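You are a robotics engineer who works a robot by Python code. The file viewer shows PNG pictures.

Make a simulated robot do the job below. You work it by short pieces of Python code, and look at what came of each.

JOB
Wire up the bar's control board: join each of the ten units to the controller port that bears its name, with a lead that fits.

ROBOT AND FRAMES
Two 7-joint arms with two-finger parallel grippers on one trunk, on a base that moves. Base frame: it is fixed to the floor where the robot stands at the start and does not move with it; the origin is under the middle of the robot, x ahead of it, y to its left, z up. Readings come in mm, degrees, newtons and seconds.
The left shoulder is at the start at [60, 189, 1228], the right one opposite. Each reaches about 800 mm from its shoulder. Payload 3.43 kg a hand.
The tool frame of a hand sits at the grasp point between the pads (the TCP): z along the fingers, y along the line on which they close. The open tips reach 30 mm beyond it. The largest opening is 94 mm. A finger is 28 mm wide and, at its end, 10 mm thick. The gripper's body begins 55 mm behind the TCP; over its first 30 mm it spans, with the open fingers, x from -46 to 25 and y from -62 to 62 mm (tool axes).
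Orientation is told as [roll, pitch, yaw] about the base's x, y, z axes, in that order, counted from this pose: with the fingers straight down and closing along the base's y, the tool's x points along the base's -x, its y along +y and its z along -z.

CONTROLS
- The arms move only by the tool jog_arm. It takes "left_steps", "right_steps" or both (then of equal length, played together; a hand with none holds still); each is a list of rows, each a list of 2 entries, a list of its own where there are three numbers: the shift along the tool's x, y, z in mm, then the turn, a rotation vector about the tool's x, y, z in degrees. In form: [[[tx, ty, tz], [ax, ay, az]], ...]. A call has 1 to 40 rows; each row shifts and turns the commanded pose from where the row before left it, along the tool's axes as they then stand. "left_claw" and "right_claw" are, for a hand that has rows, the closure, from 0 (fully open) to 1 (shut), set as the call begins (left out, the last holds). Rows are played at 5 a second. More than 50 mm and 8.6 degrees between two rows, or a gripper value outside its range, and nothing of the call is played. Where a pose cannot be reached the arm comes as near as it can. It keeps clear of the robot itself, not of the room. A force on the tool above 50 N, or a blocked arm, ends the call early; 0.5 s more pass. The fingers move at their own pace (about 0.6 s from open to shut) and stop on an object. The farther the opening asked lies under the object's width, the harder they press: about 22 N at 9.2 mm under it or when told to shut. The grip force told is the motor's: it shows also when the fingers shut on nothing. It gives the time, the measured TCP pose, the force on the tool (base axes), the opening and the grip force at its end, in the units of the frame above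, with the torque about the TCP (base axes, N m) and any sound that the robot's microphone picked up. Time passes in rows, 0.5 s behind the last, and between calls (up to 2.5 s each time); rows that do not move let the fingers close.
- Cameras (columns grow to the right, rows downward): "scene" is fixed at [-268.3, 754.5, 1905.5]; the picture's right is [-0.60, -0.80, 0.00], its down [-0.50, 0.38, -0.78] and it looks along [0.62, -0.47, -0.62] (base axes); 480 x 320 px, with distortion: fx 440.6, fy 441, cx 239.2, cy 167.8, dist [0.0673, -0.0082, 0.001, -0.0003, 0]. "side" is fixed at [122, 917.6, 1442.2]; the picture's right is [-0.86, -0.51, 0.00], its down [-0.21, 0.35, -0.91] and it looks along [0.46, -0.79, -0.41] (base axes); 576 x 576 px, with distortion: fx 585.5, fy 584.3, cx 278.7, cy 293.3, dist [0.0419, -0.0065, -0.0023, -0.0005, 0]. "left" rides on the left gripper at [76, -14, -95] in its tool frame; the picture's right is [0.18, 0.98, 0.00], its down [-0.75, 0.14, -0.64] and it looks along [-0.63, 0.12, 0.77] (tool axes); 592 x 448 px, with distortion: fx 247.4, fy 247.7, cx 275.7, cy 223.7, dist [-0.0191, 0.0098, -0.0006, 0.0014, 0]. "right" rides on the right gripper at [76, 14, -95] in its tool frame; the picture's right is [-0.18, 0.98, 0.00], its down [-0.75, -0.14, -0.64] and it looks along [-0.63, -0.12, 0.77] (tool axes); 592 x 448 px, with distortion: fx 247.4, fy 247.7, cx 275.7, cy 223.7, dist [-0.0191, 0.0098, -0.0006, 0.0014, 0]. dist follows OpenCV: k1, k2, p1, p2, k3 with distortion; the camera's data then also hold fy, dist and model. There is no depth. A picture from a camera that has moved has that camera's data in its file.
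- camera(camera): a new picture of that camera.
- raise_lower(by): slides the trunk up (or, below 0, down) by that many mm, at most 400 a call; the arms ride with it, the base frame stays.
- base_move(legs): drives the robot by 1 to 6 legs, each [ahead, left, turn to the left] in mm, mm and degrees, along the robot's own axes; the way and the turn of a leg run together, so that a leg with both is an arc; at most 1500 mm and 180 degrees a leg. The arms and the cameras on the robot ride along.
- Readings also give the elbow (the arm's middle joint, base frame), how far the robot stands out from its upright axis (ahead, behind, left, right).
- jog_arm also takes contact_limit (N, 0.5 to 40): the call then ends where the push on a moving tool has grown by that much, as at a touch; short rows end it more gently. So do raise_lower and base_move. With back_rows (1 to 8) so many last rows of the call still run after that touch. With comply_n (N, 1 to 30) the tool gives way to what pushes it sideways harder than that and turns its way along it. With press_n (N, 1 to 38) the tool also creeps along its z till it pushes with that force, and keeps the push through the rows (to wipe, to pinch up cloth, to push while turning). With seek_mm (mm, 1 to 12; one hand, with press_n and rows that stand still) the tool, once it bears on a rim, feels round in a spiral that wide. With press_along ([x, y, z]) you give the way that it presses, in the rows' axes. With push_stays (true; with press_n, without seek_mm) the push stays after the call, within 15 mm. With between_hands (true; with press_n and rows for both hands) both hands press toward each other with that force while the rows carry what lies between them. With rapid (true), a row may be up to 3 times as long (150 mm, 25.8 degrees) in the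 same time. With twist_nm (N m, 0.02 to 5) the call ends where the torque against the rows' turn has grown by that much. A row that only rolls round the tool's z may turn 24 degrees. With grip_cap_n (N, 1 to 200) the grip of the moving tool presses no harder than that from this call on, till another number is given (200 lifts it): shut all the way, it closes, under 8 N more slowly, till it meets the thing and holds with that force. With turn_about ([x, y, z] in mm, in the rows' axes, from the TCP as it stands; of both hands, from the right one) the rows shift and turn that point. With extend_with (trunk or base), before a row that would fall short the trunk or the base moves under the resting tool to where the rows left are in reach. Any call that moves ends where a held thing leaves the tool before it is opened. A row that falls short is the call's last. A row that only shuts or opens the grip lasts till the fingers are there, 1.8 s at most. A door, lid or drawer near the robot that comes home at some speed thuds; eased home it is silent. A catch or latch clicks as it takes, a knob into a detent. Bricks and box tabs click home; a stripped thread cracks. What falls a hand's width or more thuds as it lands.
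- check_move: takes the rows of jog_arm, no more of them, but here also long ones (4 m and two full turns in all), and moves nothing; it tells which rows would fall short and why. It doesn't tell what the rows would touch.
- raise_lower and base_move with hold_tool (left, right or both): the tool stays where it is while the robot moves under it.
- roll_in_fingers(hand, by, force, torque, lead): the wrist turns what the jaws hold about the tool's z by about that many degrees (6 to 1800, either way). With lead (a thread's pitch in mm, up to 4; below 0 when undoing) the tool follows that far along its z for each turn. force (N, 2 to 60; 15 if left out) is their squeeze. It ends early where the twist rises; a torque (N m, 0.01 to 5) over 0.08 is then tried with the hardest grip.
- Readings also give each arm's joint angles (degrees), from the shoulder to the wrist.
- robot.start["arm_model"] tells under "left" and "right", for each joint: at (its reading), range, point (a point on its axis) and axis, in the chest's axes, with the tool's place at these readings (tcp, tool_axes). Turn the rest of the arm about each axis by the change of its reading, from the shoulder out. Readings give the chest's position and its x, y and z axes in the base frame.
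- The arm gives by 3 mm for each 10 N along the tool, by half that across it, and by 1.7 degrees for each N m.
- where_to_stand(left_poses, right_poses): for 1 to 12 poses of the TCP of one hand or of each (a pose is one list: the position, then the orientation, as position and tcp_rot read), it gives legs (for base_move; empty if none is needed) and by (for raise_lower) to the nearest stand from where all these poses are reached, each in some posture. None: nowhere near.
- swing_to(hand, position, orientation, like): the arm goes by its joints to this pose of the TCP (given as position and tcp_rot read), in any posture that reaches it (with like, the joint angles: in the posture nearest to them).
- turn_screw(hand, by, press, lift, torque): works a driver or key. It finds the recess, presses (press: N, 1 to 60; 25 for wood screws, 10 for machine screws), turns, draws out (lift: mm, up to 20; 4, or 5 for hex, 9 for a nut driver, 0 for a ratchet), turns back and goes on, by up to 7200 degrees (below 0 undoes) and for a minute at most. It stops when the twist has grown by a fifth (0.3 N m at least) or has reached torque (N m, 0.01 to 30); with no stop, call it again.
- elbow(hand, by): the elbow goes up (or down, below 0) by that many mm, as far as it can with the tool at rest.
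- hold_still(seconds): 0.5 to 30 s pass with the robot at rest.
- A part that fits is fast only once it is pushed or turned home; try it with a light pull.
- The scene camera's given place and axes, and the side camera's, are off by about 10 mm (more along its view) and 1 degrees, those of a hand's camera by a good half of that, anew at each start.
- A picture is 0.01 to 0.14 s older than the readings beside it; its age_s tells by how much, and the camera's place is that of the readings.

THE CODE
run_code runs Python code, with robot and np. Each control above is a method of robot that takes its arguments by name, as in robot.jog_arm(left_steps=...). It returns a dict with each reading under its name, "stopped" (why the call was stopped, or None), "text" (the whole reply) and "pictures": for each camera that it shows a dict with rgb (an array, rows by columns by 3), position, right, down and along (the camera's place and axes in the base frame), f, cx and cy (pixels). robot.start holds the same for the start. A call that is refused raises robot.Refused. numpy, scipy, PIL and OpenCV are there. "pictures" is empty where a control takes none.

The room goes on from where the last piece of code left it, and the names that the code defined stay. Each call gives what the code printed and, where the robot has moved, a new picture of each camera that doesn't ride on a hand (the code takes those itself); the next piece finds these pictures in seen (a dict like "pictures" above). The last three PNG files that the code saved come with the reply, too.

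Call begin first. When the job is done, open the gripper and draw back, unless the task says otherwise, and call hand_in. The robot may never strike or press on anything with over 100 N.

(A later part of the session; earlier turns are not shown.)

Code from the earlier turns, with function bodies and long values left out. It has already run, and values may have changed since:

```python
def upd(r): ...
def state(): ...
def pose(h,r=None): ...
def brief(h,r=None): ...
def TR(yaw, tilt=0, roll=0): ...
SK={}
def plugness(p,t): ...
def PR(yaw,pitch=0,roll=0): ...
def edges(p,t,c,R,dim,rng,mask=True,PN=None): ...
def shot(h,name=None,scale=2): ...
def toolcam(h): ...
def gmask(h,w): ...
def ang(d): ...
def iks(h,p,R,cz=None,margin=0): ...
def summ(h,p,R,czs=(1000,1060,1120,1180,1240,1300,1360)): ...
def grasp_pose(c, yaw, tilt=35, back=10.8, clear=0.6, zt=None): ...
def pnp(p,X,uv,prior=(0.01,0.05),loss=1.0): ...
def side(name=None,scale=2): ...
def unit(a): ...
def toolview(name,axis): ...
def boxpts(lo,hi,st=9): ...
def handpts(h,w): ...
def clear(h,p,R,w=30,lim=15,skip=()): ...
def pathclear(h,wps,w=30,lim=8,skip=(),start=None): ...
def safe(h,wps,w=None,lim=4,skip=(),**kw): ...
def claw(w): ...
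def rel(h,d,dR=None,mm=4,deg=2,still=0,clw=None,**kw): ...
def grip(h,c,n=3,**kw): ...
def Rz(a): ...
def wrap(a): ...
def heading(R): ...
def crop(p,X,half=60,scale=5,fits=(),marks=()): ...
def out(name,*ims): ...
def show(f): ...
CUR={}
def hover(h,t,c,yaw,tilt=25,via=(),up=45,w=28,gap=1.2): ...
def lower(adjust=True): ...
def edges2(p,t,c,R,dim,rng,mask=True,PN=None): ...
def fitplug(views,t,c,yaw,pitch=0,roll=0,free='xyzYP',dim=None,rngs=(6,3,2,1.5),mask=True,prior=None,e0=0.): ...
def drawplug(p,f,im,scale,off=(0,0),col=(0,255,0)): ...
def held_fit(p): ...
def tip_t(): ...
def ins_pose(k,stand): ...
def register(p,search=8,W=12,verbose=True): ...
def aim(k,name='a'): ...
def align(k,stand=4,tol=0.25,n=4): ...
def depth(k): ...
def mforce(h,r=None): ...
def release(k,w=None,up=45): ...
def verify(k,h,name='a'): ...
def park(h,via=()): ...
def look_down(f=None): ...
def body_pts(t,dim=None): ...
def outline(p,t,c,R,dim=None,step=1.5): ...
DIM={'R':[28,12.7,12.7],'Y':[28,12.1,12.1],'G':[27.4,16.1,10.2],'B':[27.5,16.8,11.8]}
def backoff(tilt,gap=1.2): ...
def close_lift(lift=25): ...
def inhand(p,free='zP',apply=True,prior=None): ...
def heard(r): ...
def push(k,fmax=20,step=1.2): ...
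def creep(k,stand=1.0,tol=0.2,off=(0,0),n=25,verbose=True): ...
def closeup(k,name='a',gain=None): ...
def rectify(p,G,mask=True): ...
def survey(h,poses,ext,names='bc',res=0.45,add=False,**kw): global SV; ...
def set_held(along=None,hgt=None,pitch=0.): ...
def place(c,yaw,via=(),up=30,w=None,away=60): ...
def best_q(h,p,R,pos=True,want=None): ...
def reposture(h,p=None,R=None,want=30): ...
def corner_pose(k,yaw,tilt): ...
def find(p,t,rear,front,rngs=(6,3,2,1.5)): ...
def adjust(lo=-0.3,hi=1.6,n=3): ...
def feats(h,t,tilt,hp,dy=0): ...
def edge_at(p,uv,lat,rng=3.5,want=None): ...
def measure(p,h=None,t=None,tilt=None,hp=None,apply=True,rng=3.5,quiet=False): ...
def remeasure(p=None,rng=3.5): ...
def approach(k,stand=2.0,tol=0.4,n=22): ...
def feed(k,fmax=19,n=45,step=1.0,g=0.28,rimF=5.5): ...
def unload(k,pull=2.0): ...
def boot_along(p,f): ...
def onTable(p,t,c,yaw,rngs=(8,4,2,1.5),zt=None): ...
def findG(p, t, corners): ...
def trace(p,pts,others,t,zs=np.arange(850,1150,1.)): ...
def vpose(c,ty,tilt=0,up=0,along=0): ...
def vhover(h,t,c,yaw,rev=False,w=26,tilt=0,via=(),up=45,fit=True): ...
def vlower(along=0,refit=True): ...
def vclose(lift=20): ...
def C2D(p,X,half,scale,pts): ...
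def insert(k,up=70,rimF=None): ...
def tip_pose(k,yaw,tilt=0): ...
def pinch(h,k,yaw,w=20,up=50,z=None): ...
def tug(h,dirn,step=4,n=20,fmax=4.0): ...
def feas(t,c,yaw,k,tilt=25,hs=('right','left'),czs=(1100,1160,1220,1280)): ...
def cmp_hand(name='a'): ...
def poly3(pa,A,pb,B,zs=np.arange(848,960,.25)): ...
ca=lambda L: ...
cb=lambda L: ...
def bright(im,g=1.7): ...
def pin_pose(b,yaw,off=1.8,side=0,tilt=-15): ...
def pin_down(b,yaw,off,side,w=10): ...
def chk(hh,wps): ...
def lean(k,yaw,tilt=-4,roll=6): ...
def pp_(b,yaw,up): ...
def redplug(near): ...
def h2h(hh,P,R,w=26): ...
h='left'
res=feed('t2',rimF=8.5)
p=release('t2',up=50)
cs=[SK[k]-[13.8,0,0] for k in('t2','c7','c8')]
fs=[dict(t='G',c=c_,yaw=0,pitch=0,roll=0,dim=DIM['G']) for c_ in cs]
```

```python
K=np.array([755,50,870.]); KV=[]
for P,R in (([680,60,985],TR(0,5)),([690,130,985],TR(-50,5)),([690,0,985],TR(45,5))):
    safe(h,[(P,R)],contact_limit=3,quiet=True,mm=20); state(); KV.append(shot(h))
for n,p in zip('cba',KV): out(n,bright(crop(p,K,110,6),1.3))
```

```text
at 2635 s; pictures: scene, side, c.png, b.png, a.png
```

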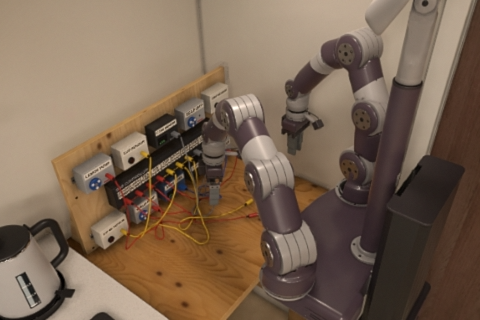

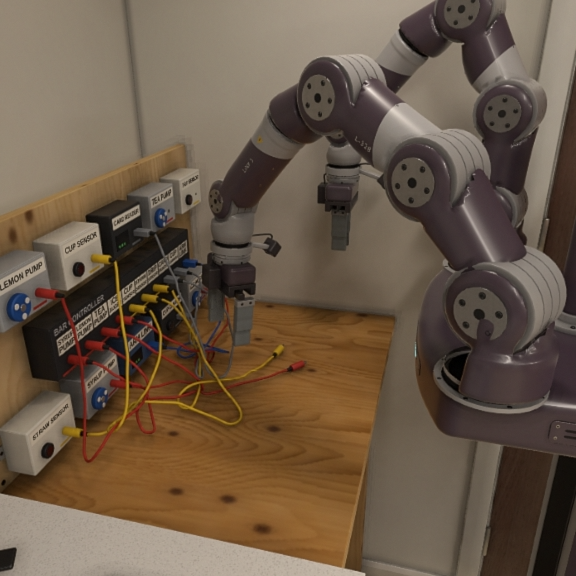

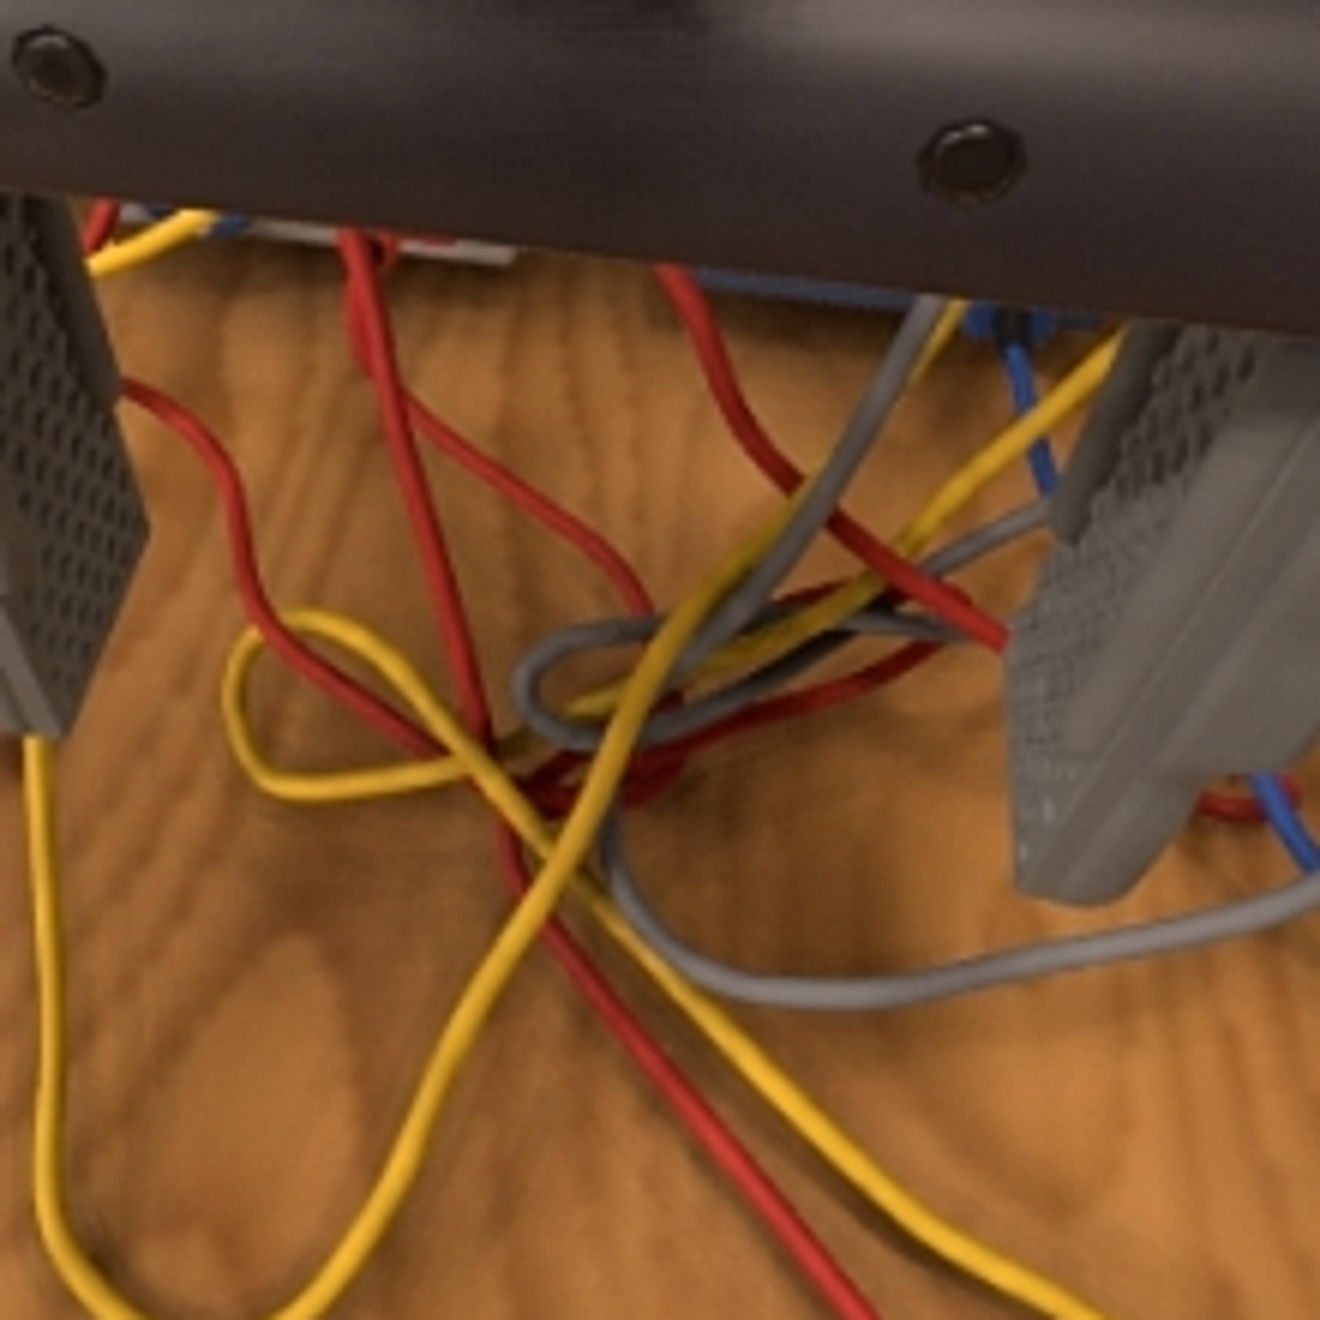

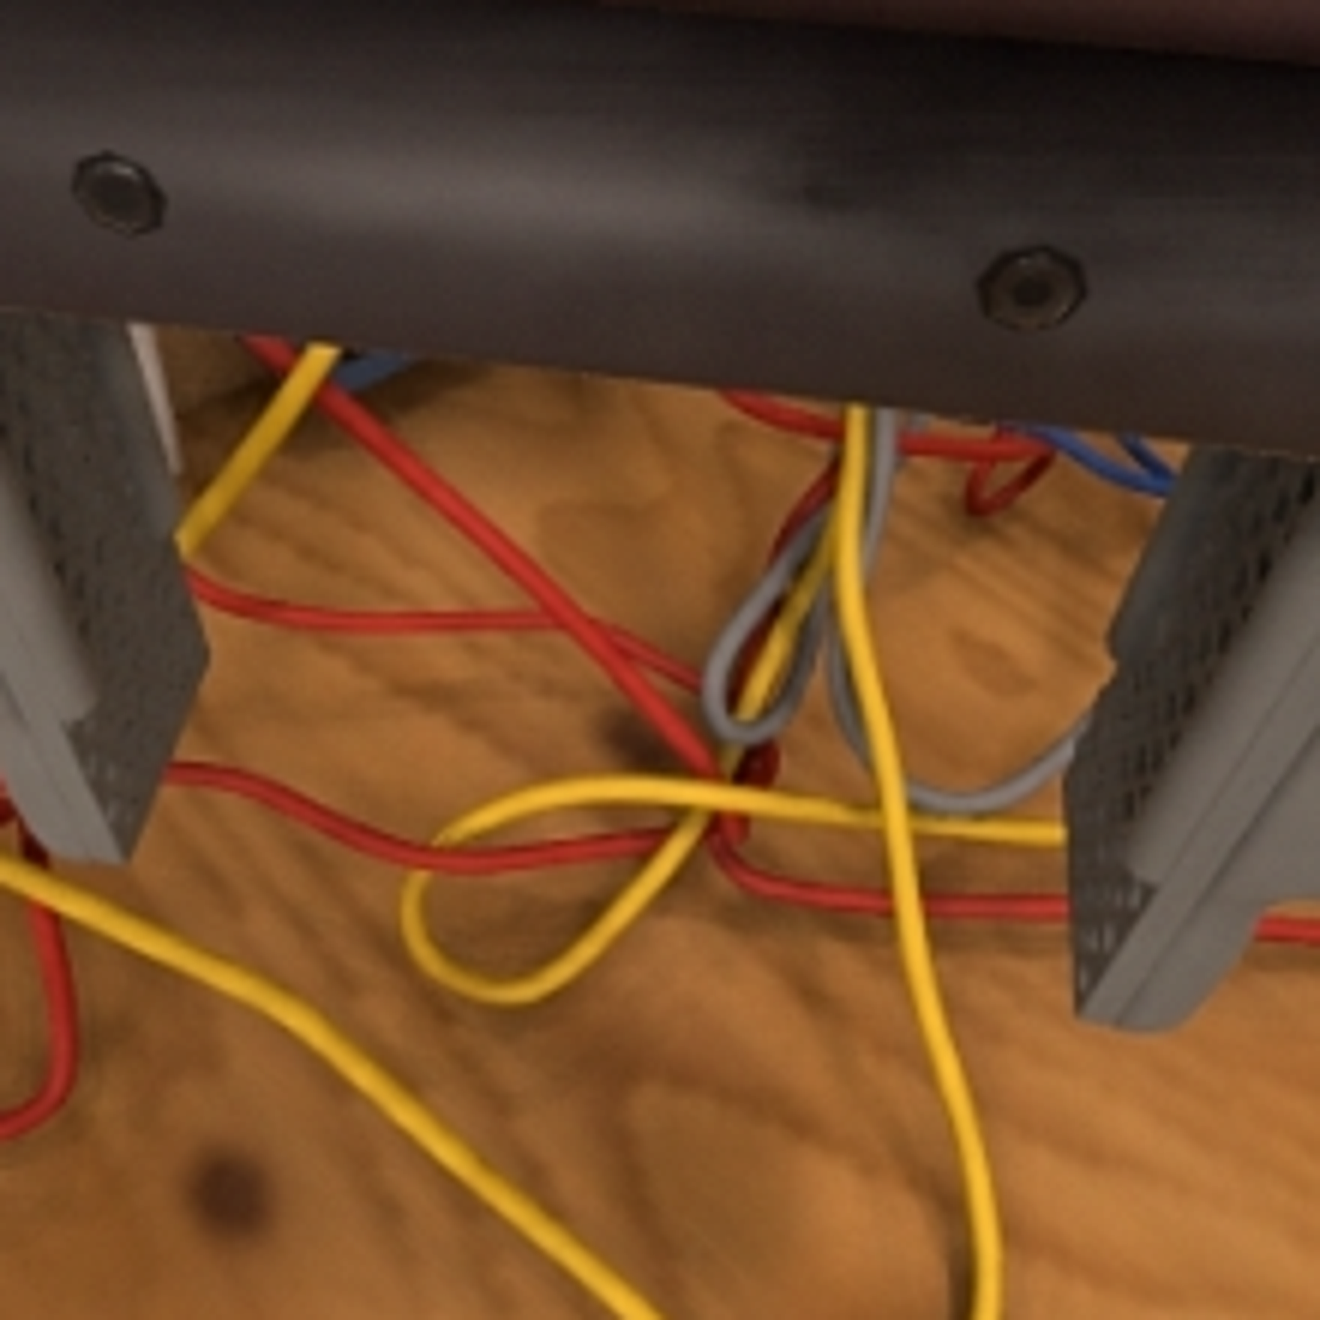

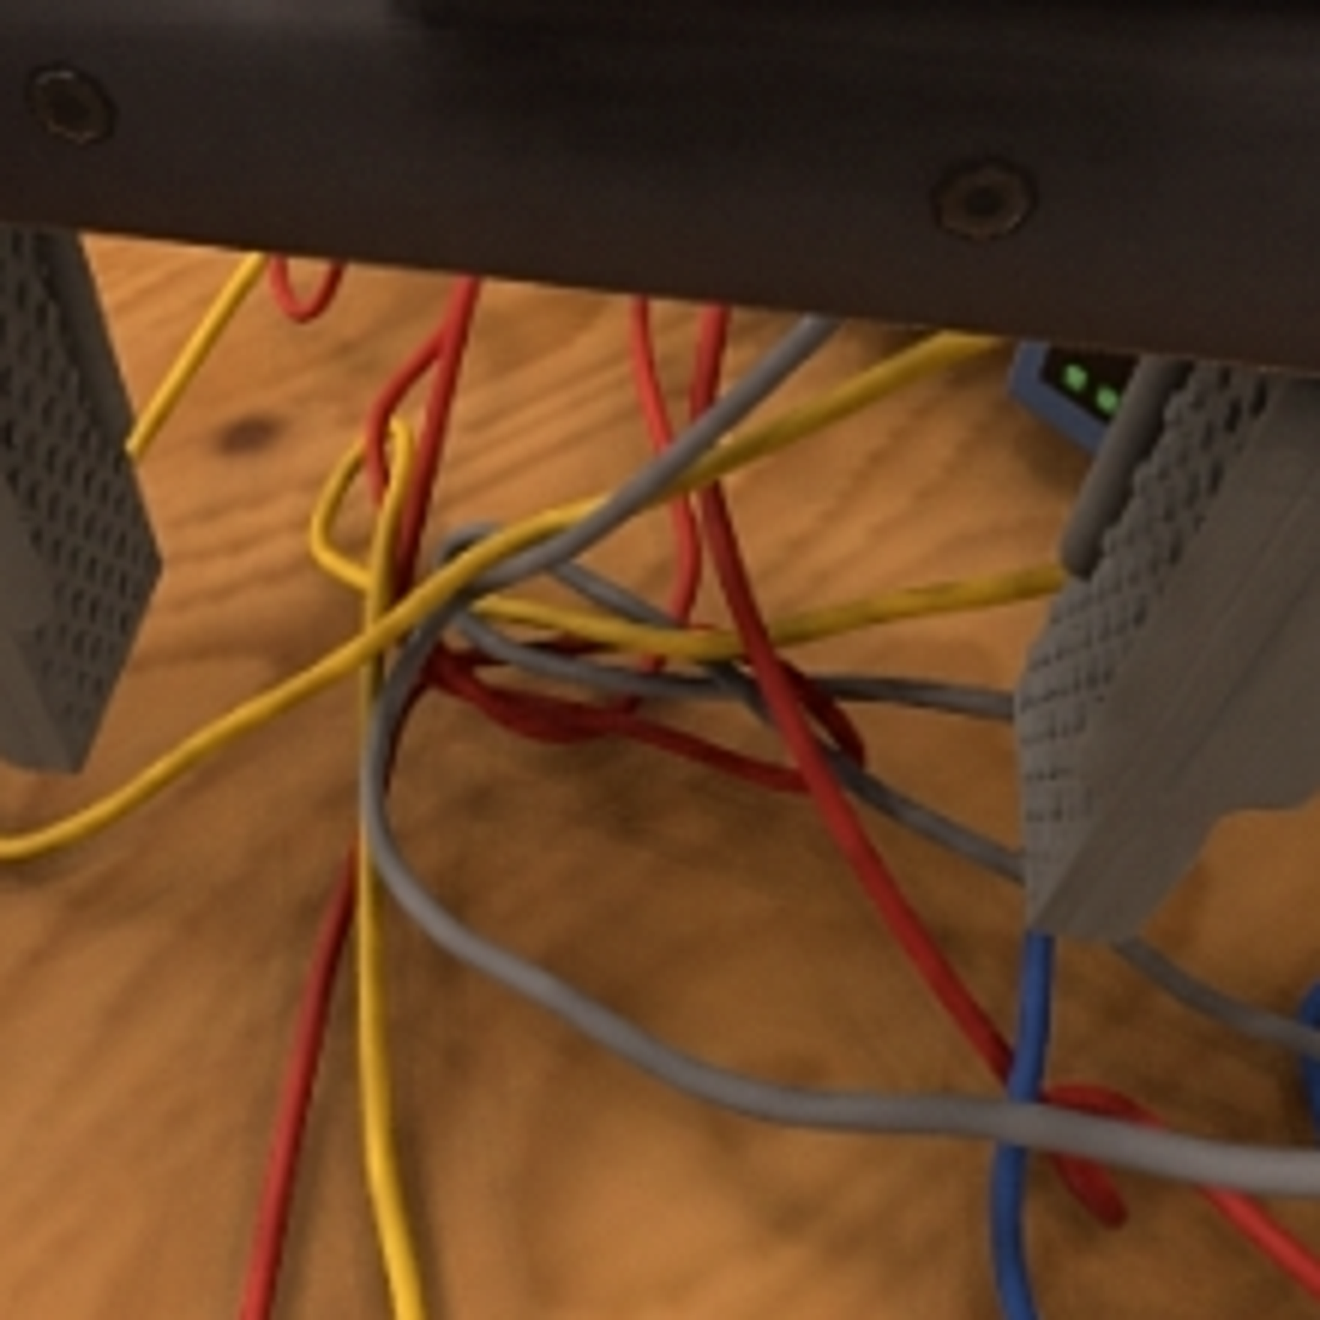

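```python
safe('left',[([640,60,1020],TR(0,5)),([600,190,1040],TR(-40,20))],contact_limit=3,mm=25)
h='right'
feas('Y',np.array([637,-123,856.]),-96,'t4',hs=('right',),czs=(1120,1160,1220,1260))
feas('R',np.array([587,-76,856.]),-127,'t3',hs=('right',),czs=(1120,1160,1220,1260))
CUR['name']='YC2'
gp,gR=grasp_pose([637,-123,856.],-96,25,backoff(25),0); print(h2h(h,gp,gR))
hover(h,'Y',[637,-123],-96,25,via=[([590,-170,1000],TR(-45,10))],w=22,up=45)
```

```text
left t 2645.0 p [ 600.4  190.1 1040.7] rpy [  0.1 -20.2 -39.8] F [ 0.2 -0.3  0.6] w 94.0 g 0.2 q [7, -3, 30, 121, 40, 22, -83] cz 1158.9 
right grasp  | 1120: q6 41..51 q5 -30 q7 142 | 1160: q6 37..51 q5 -32 q7 144 | 1220: q6 33..51 q5 -33 q7 146 | 1260: q6 32..51 q5 -34 q7 147 []
right t4  | 1120: - | 1160: q6 44..50 q5 6 q7 -15 | 1220: q6 34..50 q5 7 q7 -16 | 1260: q6 28..50 q5 8 q7 -17 [(1.4, 'finger', 'ut4'), (10.0, 'finger', 'lenst4')]
right grasp  | 1120: q6 48..51 q5 -14 q7 164 | 1160: q6 44..51 q5 -15 q7 165 | 1220: q6 40..51 q5 -15 q7 165 | 1260: q6 40..51 q5 -15 q7 165 []
right t3  | 1120: q6 50..51 q5 -2 q7 4 | 1160: q6 42..51 q5 -2 q7 4 | 1220: q6 32..51 q5 -2 q7 5 | 1260: q6 26..51 q5 -2 q7 5 [(1.4, 'finger', 'ut3'), (4.0, 'finger', 'disct3')]
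146.5
clear [(1.1, 'finger', 'table')]
right t 2648.9 p [ 639.  -110.3  930.2] rpy [ -0.1 -25.2 -96.1] F [-0.8  0.9  0.2] w 22.2 g 0.1 q [-22, 26, 41, 82, -31, 47, 142] cz 1160.3 
c [ 636.  -122.   856.2] yaw -99.1 pitch 0.0 rms 0.52 n [(1006, 0.38)]
at 2649 s; pictures: scene, side, a.png, b.png
```

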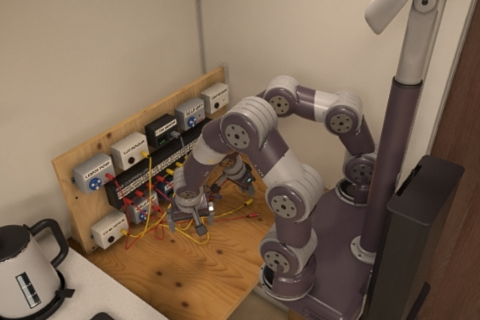

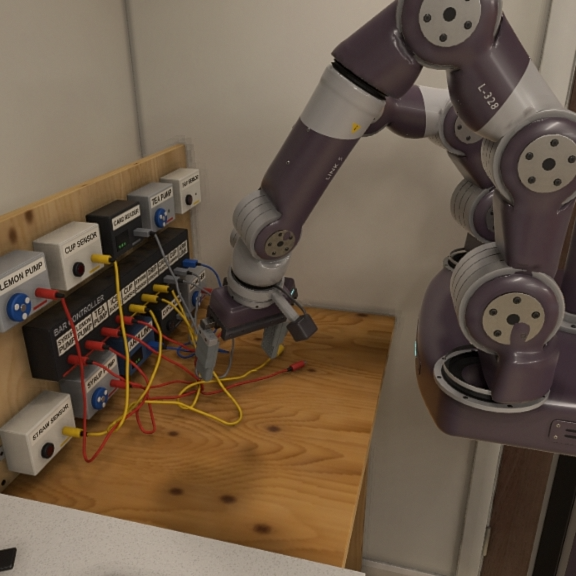

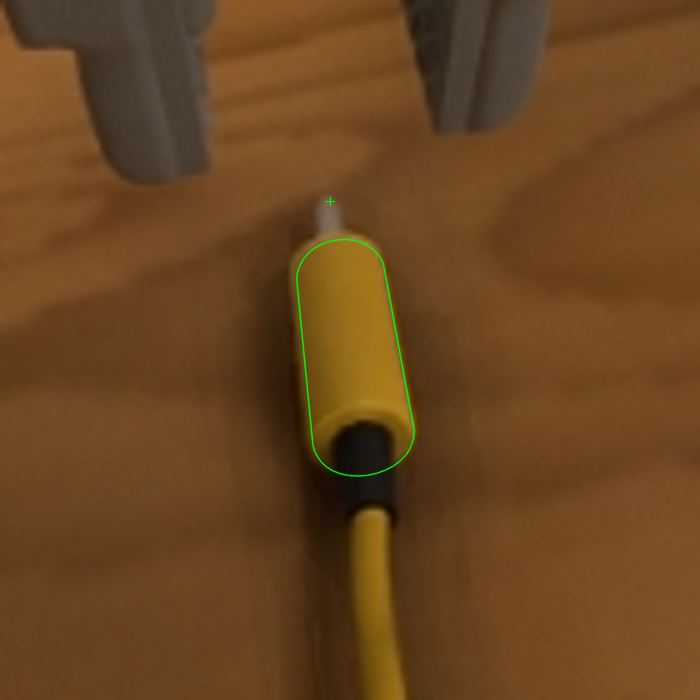

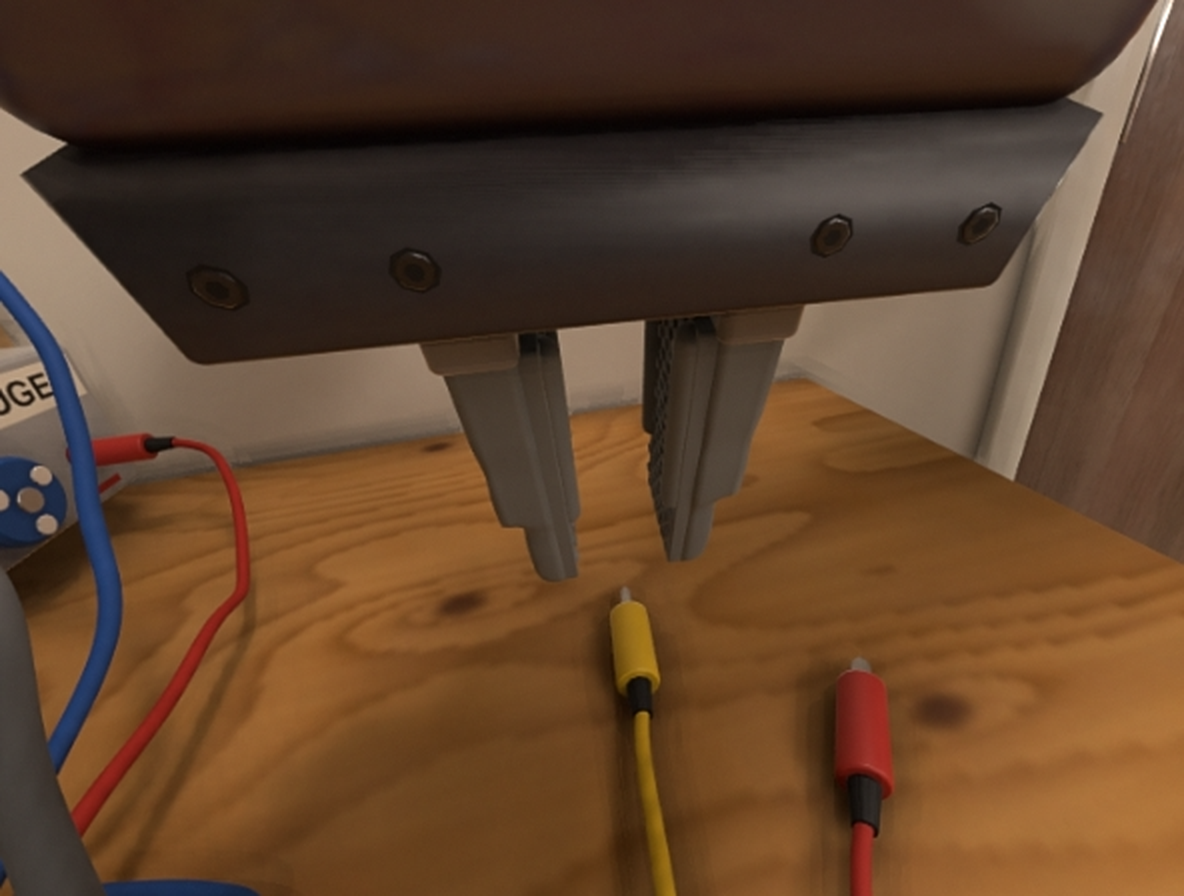

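```python
lower()
```

```text
16 up c [ 637.4 -120.7  856.2] yaw -95.0 pitch 0.0 rms 0.49 n [(1007, 0.18)]
right t 2655.2 p [ 637.4 -106.7  883.2] rpy [ -0.2 -25.1 -95.4] F [ 0.2 -0.1 -0.2] w 22.2 g 0.0 q [-23, 33, 43, 79, -33, 43, 146] cz 1160.2 STOP: stopped in row 8 (right hand): the force on the tool changed by as much as was asked; the commanded pose now lies on the row's line, as far along as the tool got
corner z -0.6
c [ 637.6 -120.5  856.2] yaw -93.0 pitch 0.0 rms 0.50 n [(1008, 0.15)]
plug middle from corner: along 13.7 (want 12.8) side 1.6 up 6.8 yaw diff 2.4
at 2656 s; pictures: scene, side, a.png
```

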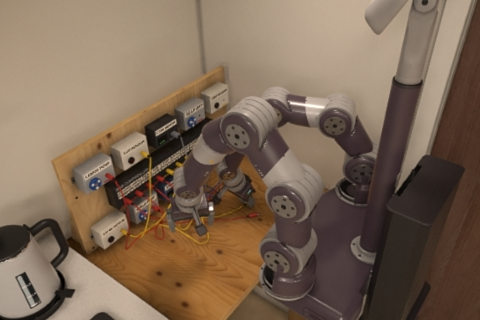

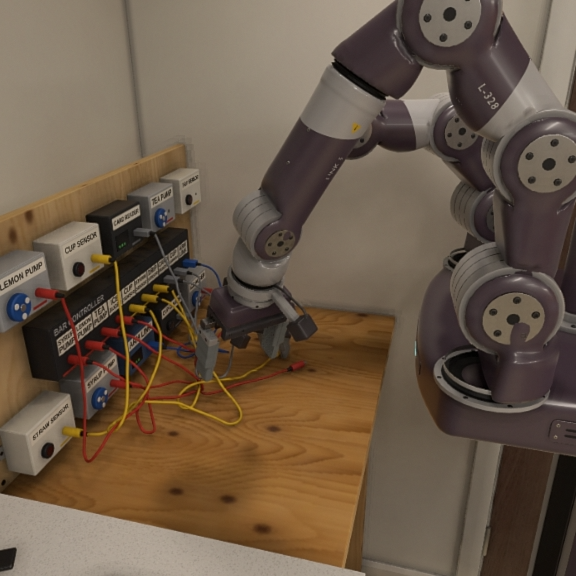

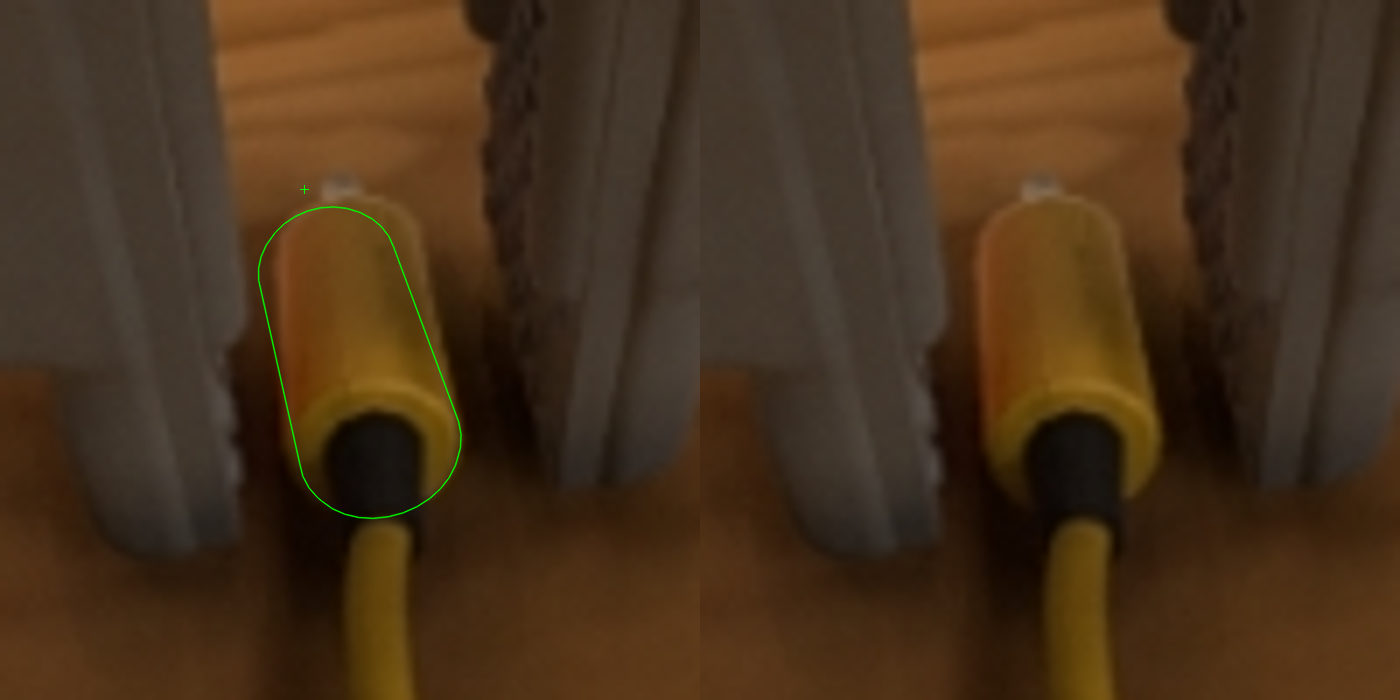

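```python
Q=Rz(heading(pose(h)[1])); rel(h,[0,0,2]); rel(h,Q@[1.5,0.3,0]); rel(h,[0,0,-6],mm=0.7,contact_limit=2.5); state()
look_down(dict(t='Y',c=np.array([636.6,-122,856.2]),yaw=-99,pitch=0,roll=0,dim=DIM['Y']))
CUR['e'][0]=min(max(CUR['e'][0],13),14.5)
close_lift(25); print(CUR['hp']); measure(CUR['ref'],apply=False)
```

```text
corner z -0.7
no fit
plug middle from corner: along 13.3 (want 12.8) side 1.1 up 6.8 yaw diff -3.6
right t 2660.5 p [ 635.8 -108.7  883.7] rpy [  0.2 -24.8 -95.5] F [ 0.  -0.2 -0.1] w 11.8 g 22.0 q [-22, 32, 44, 79, -34, 42, 146] cz 1160.2 
right t 2663.6 p [ 638.3 -108.9  905.2] rpy [  0.2 -24.9 -95.5] F [-0.2 -0.3  0.6] w 11.8 g 21.5 q [-22, 29, 42, 81, -32, 44, 144] cz 1160.2 
(np.float64(13.27383863827856), np.float64(6.761146223991204), 0.0)
measure: h 6.20 pitch 1.5 (was 6.76 0.0) contrast 64 53  tip dz 0.16
at 2664 s; pictures: scene, side, a.png, b.png
```

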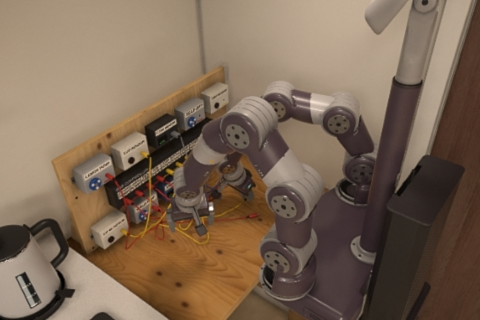

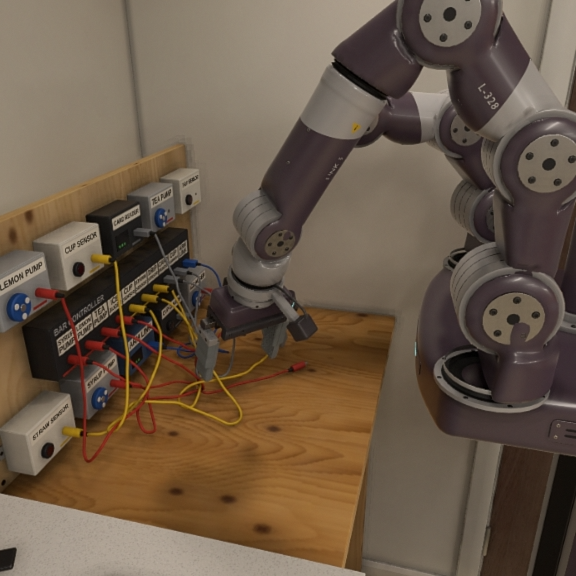

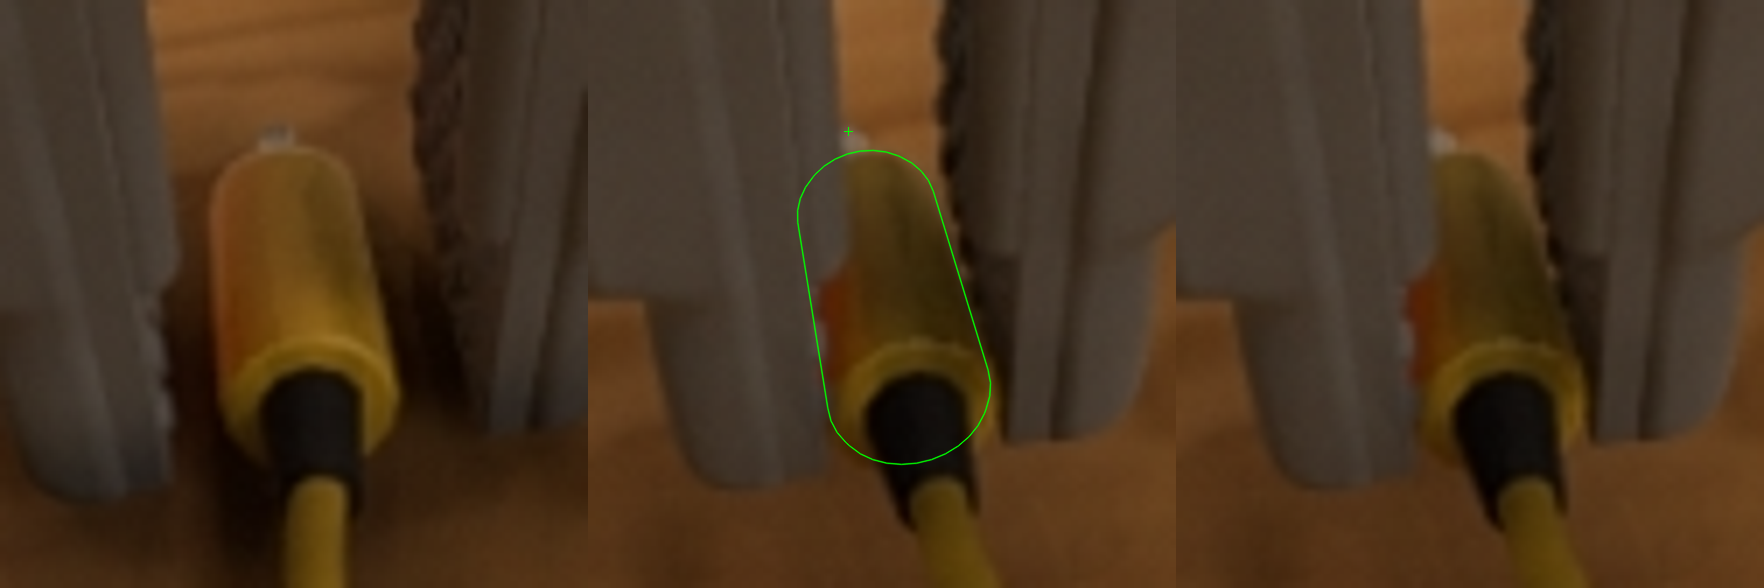

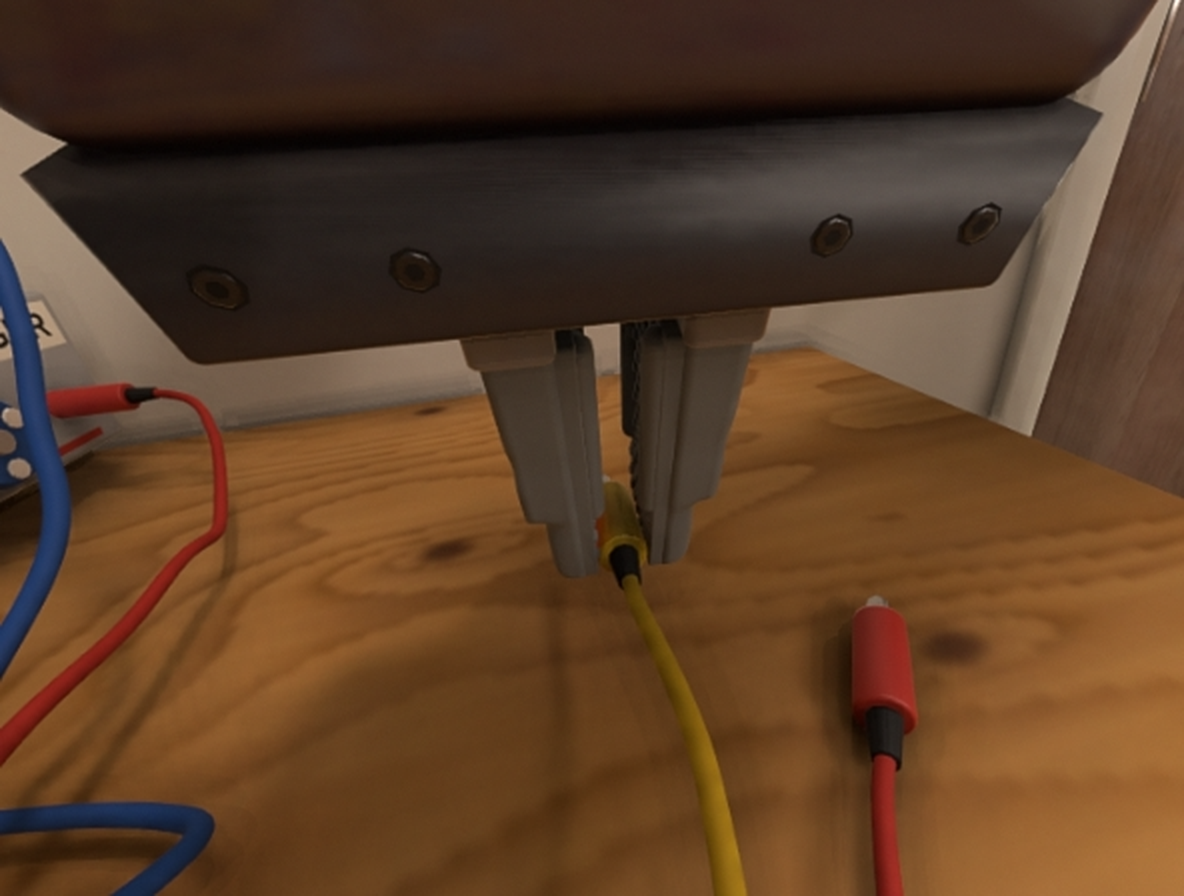

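```python
def look(nm='a'):
    state(); pl=shot('left'); out(nm,bright(crop(pl,[760,0,900],150,4),1.3)); return pl
ip,iR=ins_pose('t4',22); print(ip.round(1))
look('c')
safe(h,[([655,-140,975],TR(-70,25))],contact_limit=2.5,mm=15); print(mforce(h).round(1))
r=upd(robot.raise_lower(by=50,hold_tool='both')); brief(h); brief('left')
safe(h,[([690,-175,1040],TR(-50,25))],contact_limit=2.5,mm=15); print(mforce(h).round(1)); look()
```

```text
[ 794.1 -274.4 1146.5]
right t 2667.7 p [ 653.4 -141.9  978.6] rpy [  0. -25. -70.] F [-0.1  0.9  0.5] w 11.8 g 22.2 q [-18, 14, 41, 92, -42, 39, 123] cz 1160.2 
[-0.1  0.9  0.5]
right t 2670.7 p [ 653.4 -141.2  977.4] rpy [  0. -25. -70.] F [ 0.2  0.8 -0.8] w 11.8 g 21.7 q [-18, 20, 40, 93, -47, 36, 128] cz 1188.1 
left t 2670.7 p [ 602.2  192.1 1039. ] rpy [  0.2 -20.2 -39.9] F [-0.6 -0.   0.4] w 94.0 g 0.0 q [7, 0, 33, 121, 52, 18, -96] cz 1188.1 
right t 2674.3 p [ 692.  -175.1 1039.2] rpy [  0.1 -25.  -49.8] F [-0.   0.9  0.2] w 11.8 g 21.5 q [-10, 14, 32, 99, -47, 30, 100] cz 1188.0 
[-0.   0.9  0.2]
at 2675 s; pictures: scene, side, c.png, a.png
```

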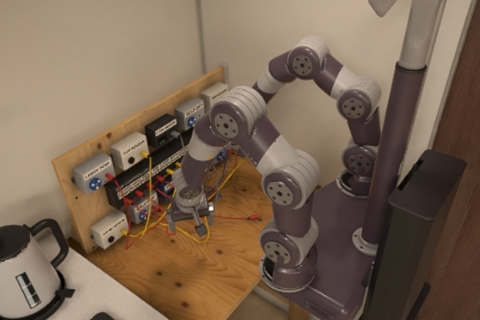

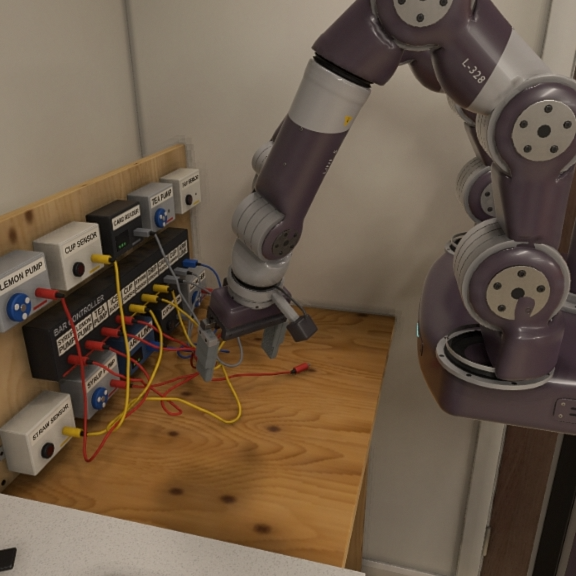

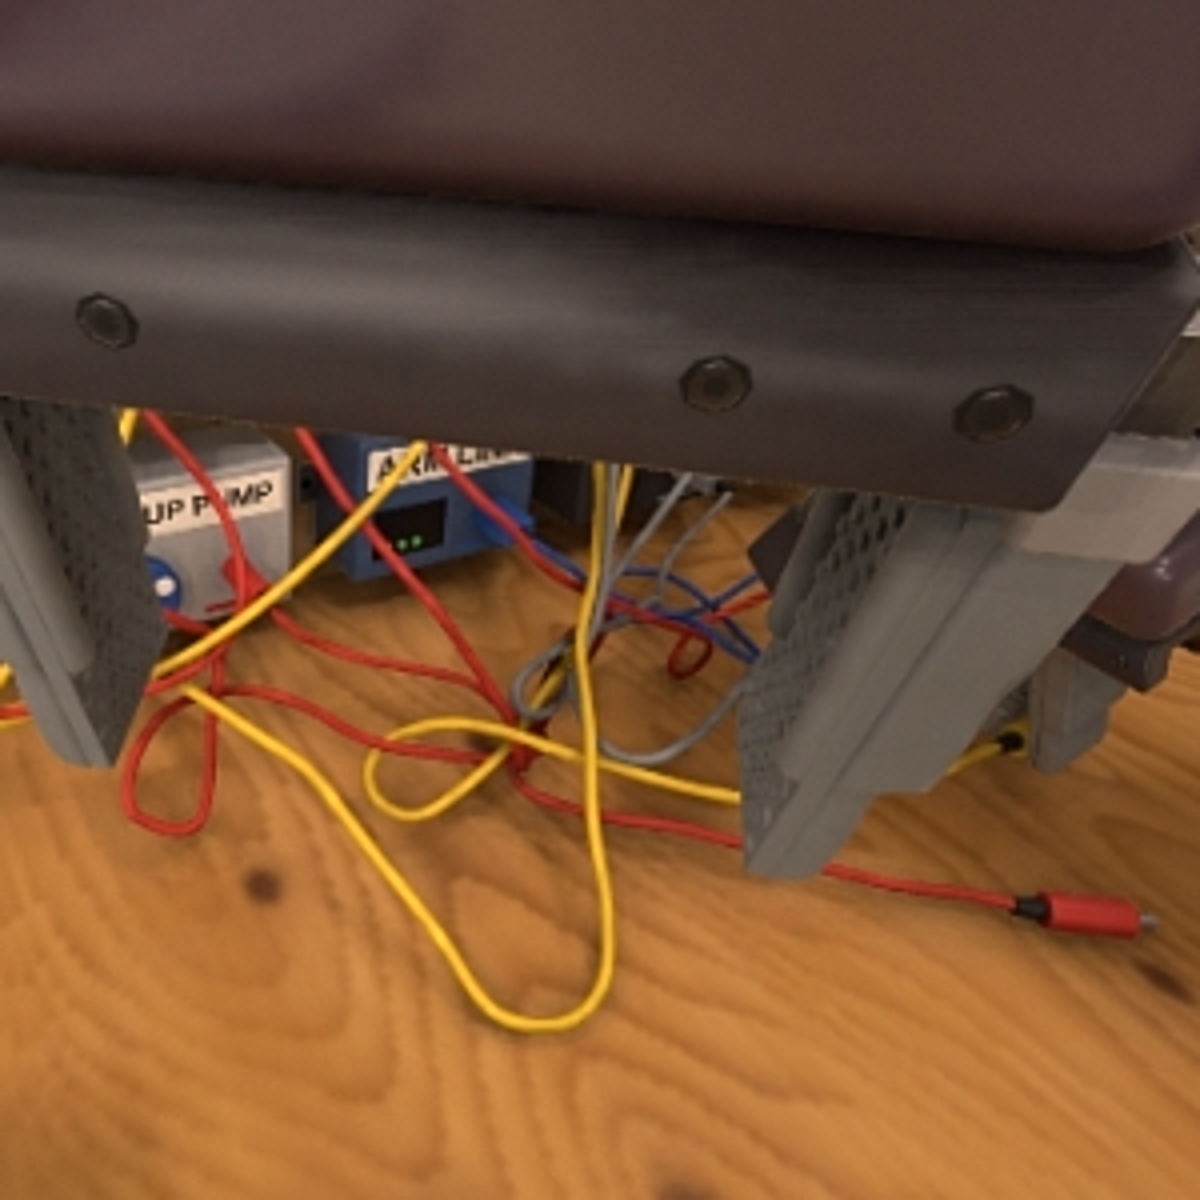

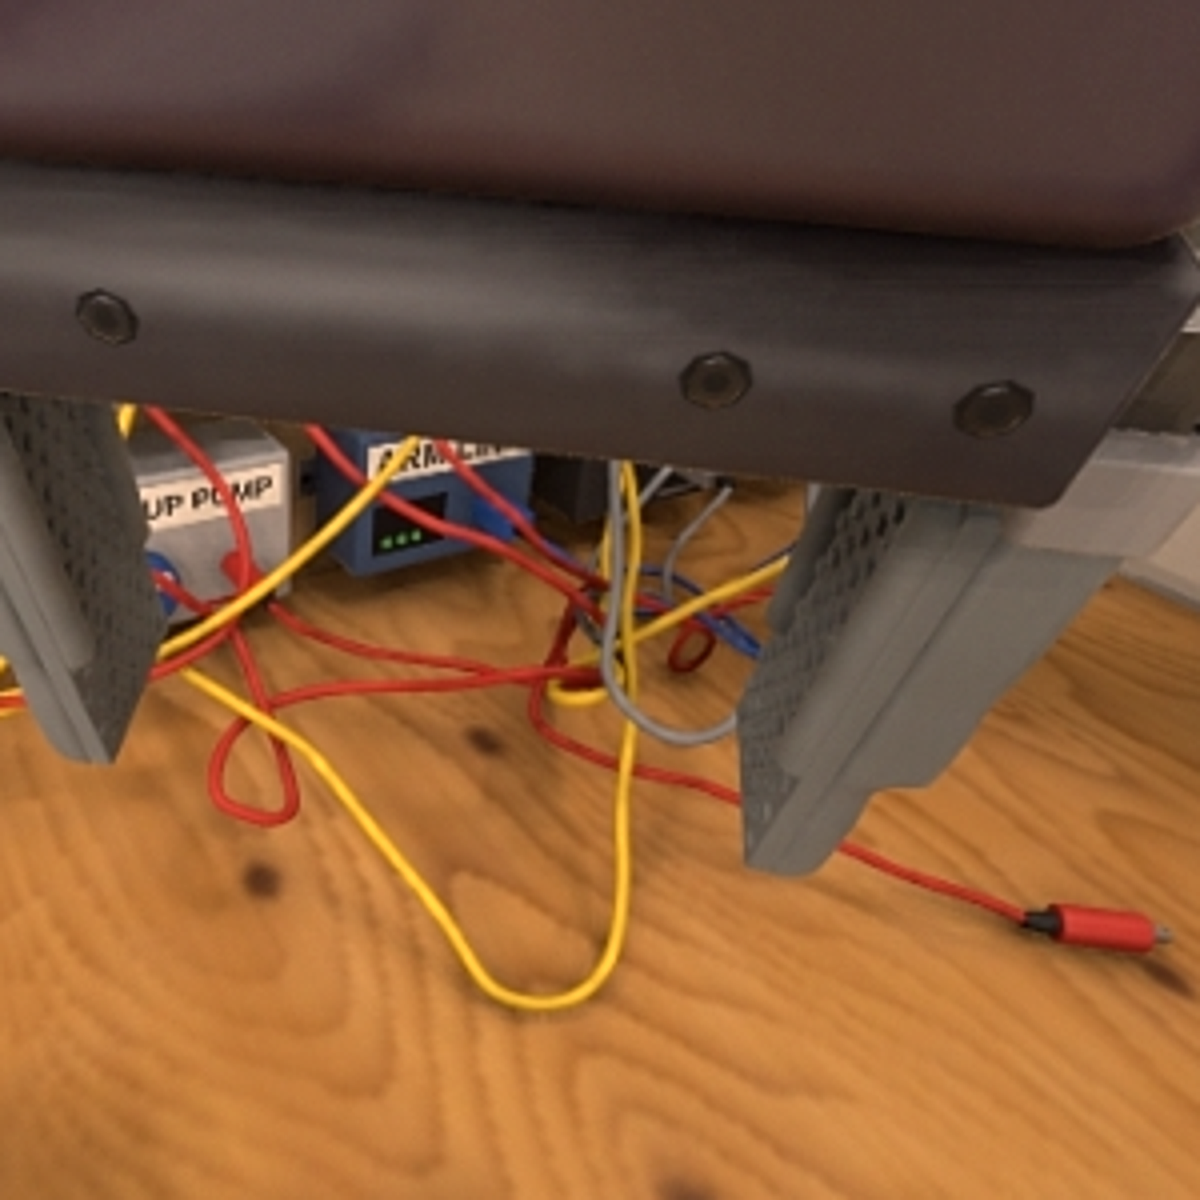

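```python
r=upd(robot.raise_lower(by=45,hold_tool='both')); brief(h); brief('left')
safe(h,[([730,-220,1100],TR(-25,25))],contact_limit=2.5,mm=12); print(mforce(h).round(1)); look('c')
safe(h,[(ip-[30,-15,8],TR(-5,25))],contact_limit=2.5,mm=10); print(mforce(h).round(1)); look('a')
```

```text
right t 2677.2 p [ 690.5 -175.6 1037.9] rpy [ -0.  -25.1 -50. ] F [ 0.3  0.  -0.4] w 11.8 g 22.0 q [-10, 19, 30, 101, -53, 27, 107] cz 1209.6 
left t 2677.2 p [ 600.7  191.5 1038.4] rpy [  0.1 -20.2 -39.8] F [0.4 0.4 0.2] w 94.0 g 0.0 q [7, 2, 38, 118, 63, 16, -106] cz 1209.6 
right t 2681.4 p [ 730.5 -220.3 1100.7] rpy [  0.1 -25.1 -24.9] F [-0.2  0.1 -1.2] w 11.8 g 22.4 q [2, 21, 13, 107, -31, 19, 51] cz 1209.6 
[-0.2  0.1 -1.2]
right t 2686.7 p [ 764.4 -259.2 1139.1] rpy [  0.4 -24.9  -5.3] F [-1.5  1.  -0.9] w 11.8 g 21.7 q [11, 26, 4, 101, 7, 25, -12] cz 1209.6 
[-1.5  1.  -0.9]
at 2688 s; pictures: scene, side, c.png, a.png
```

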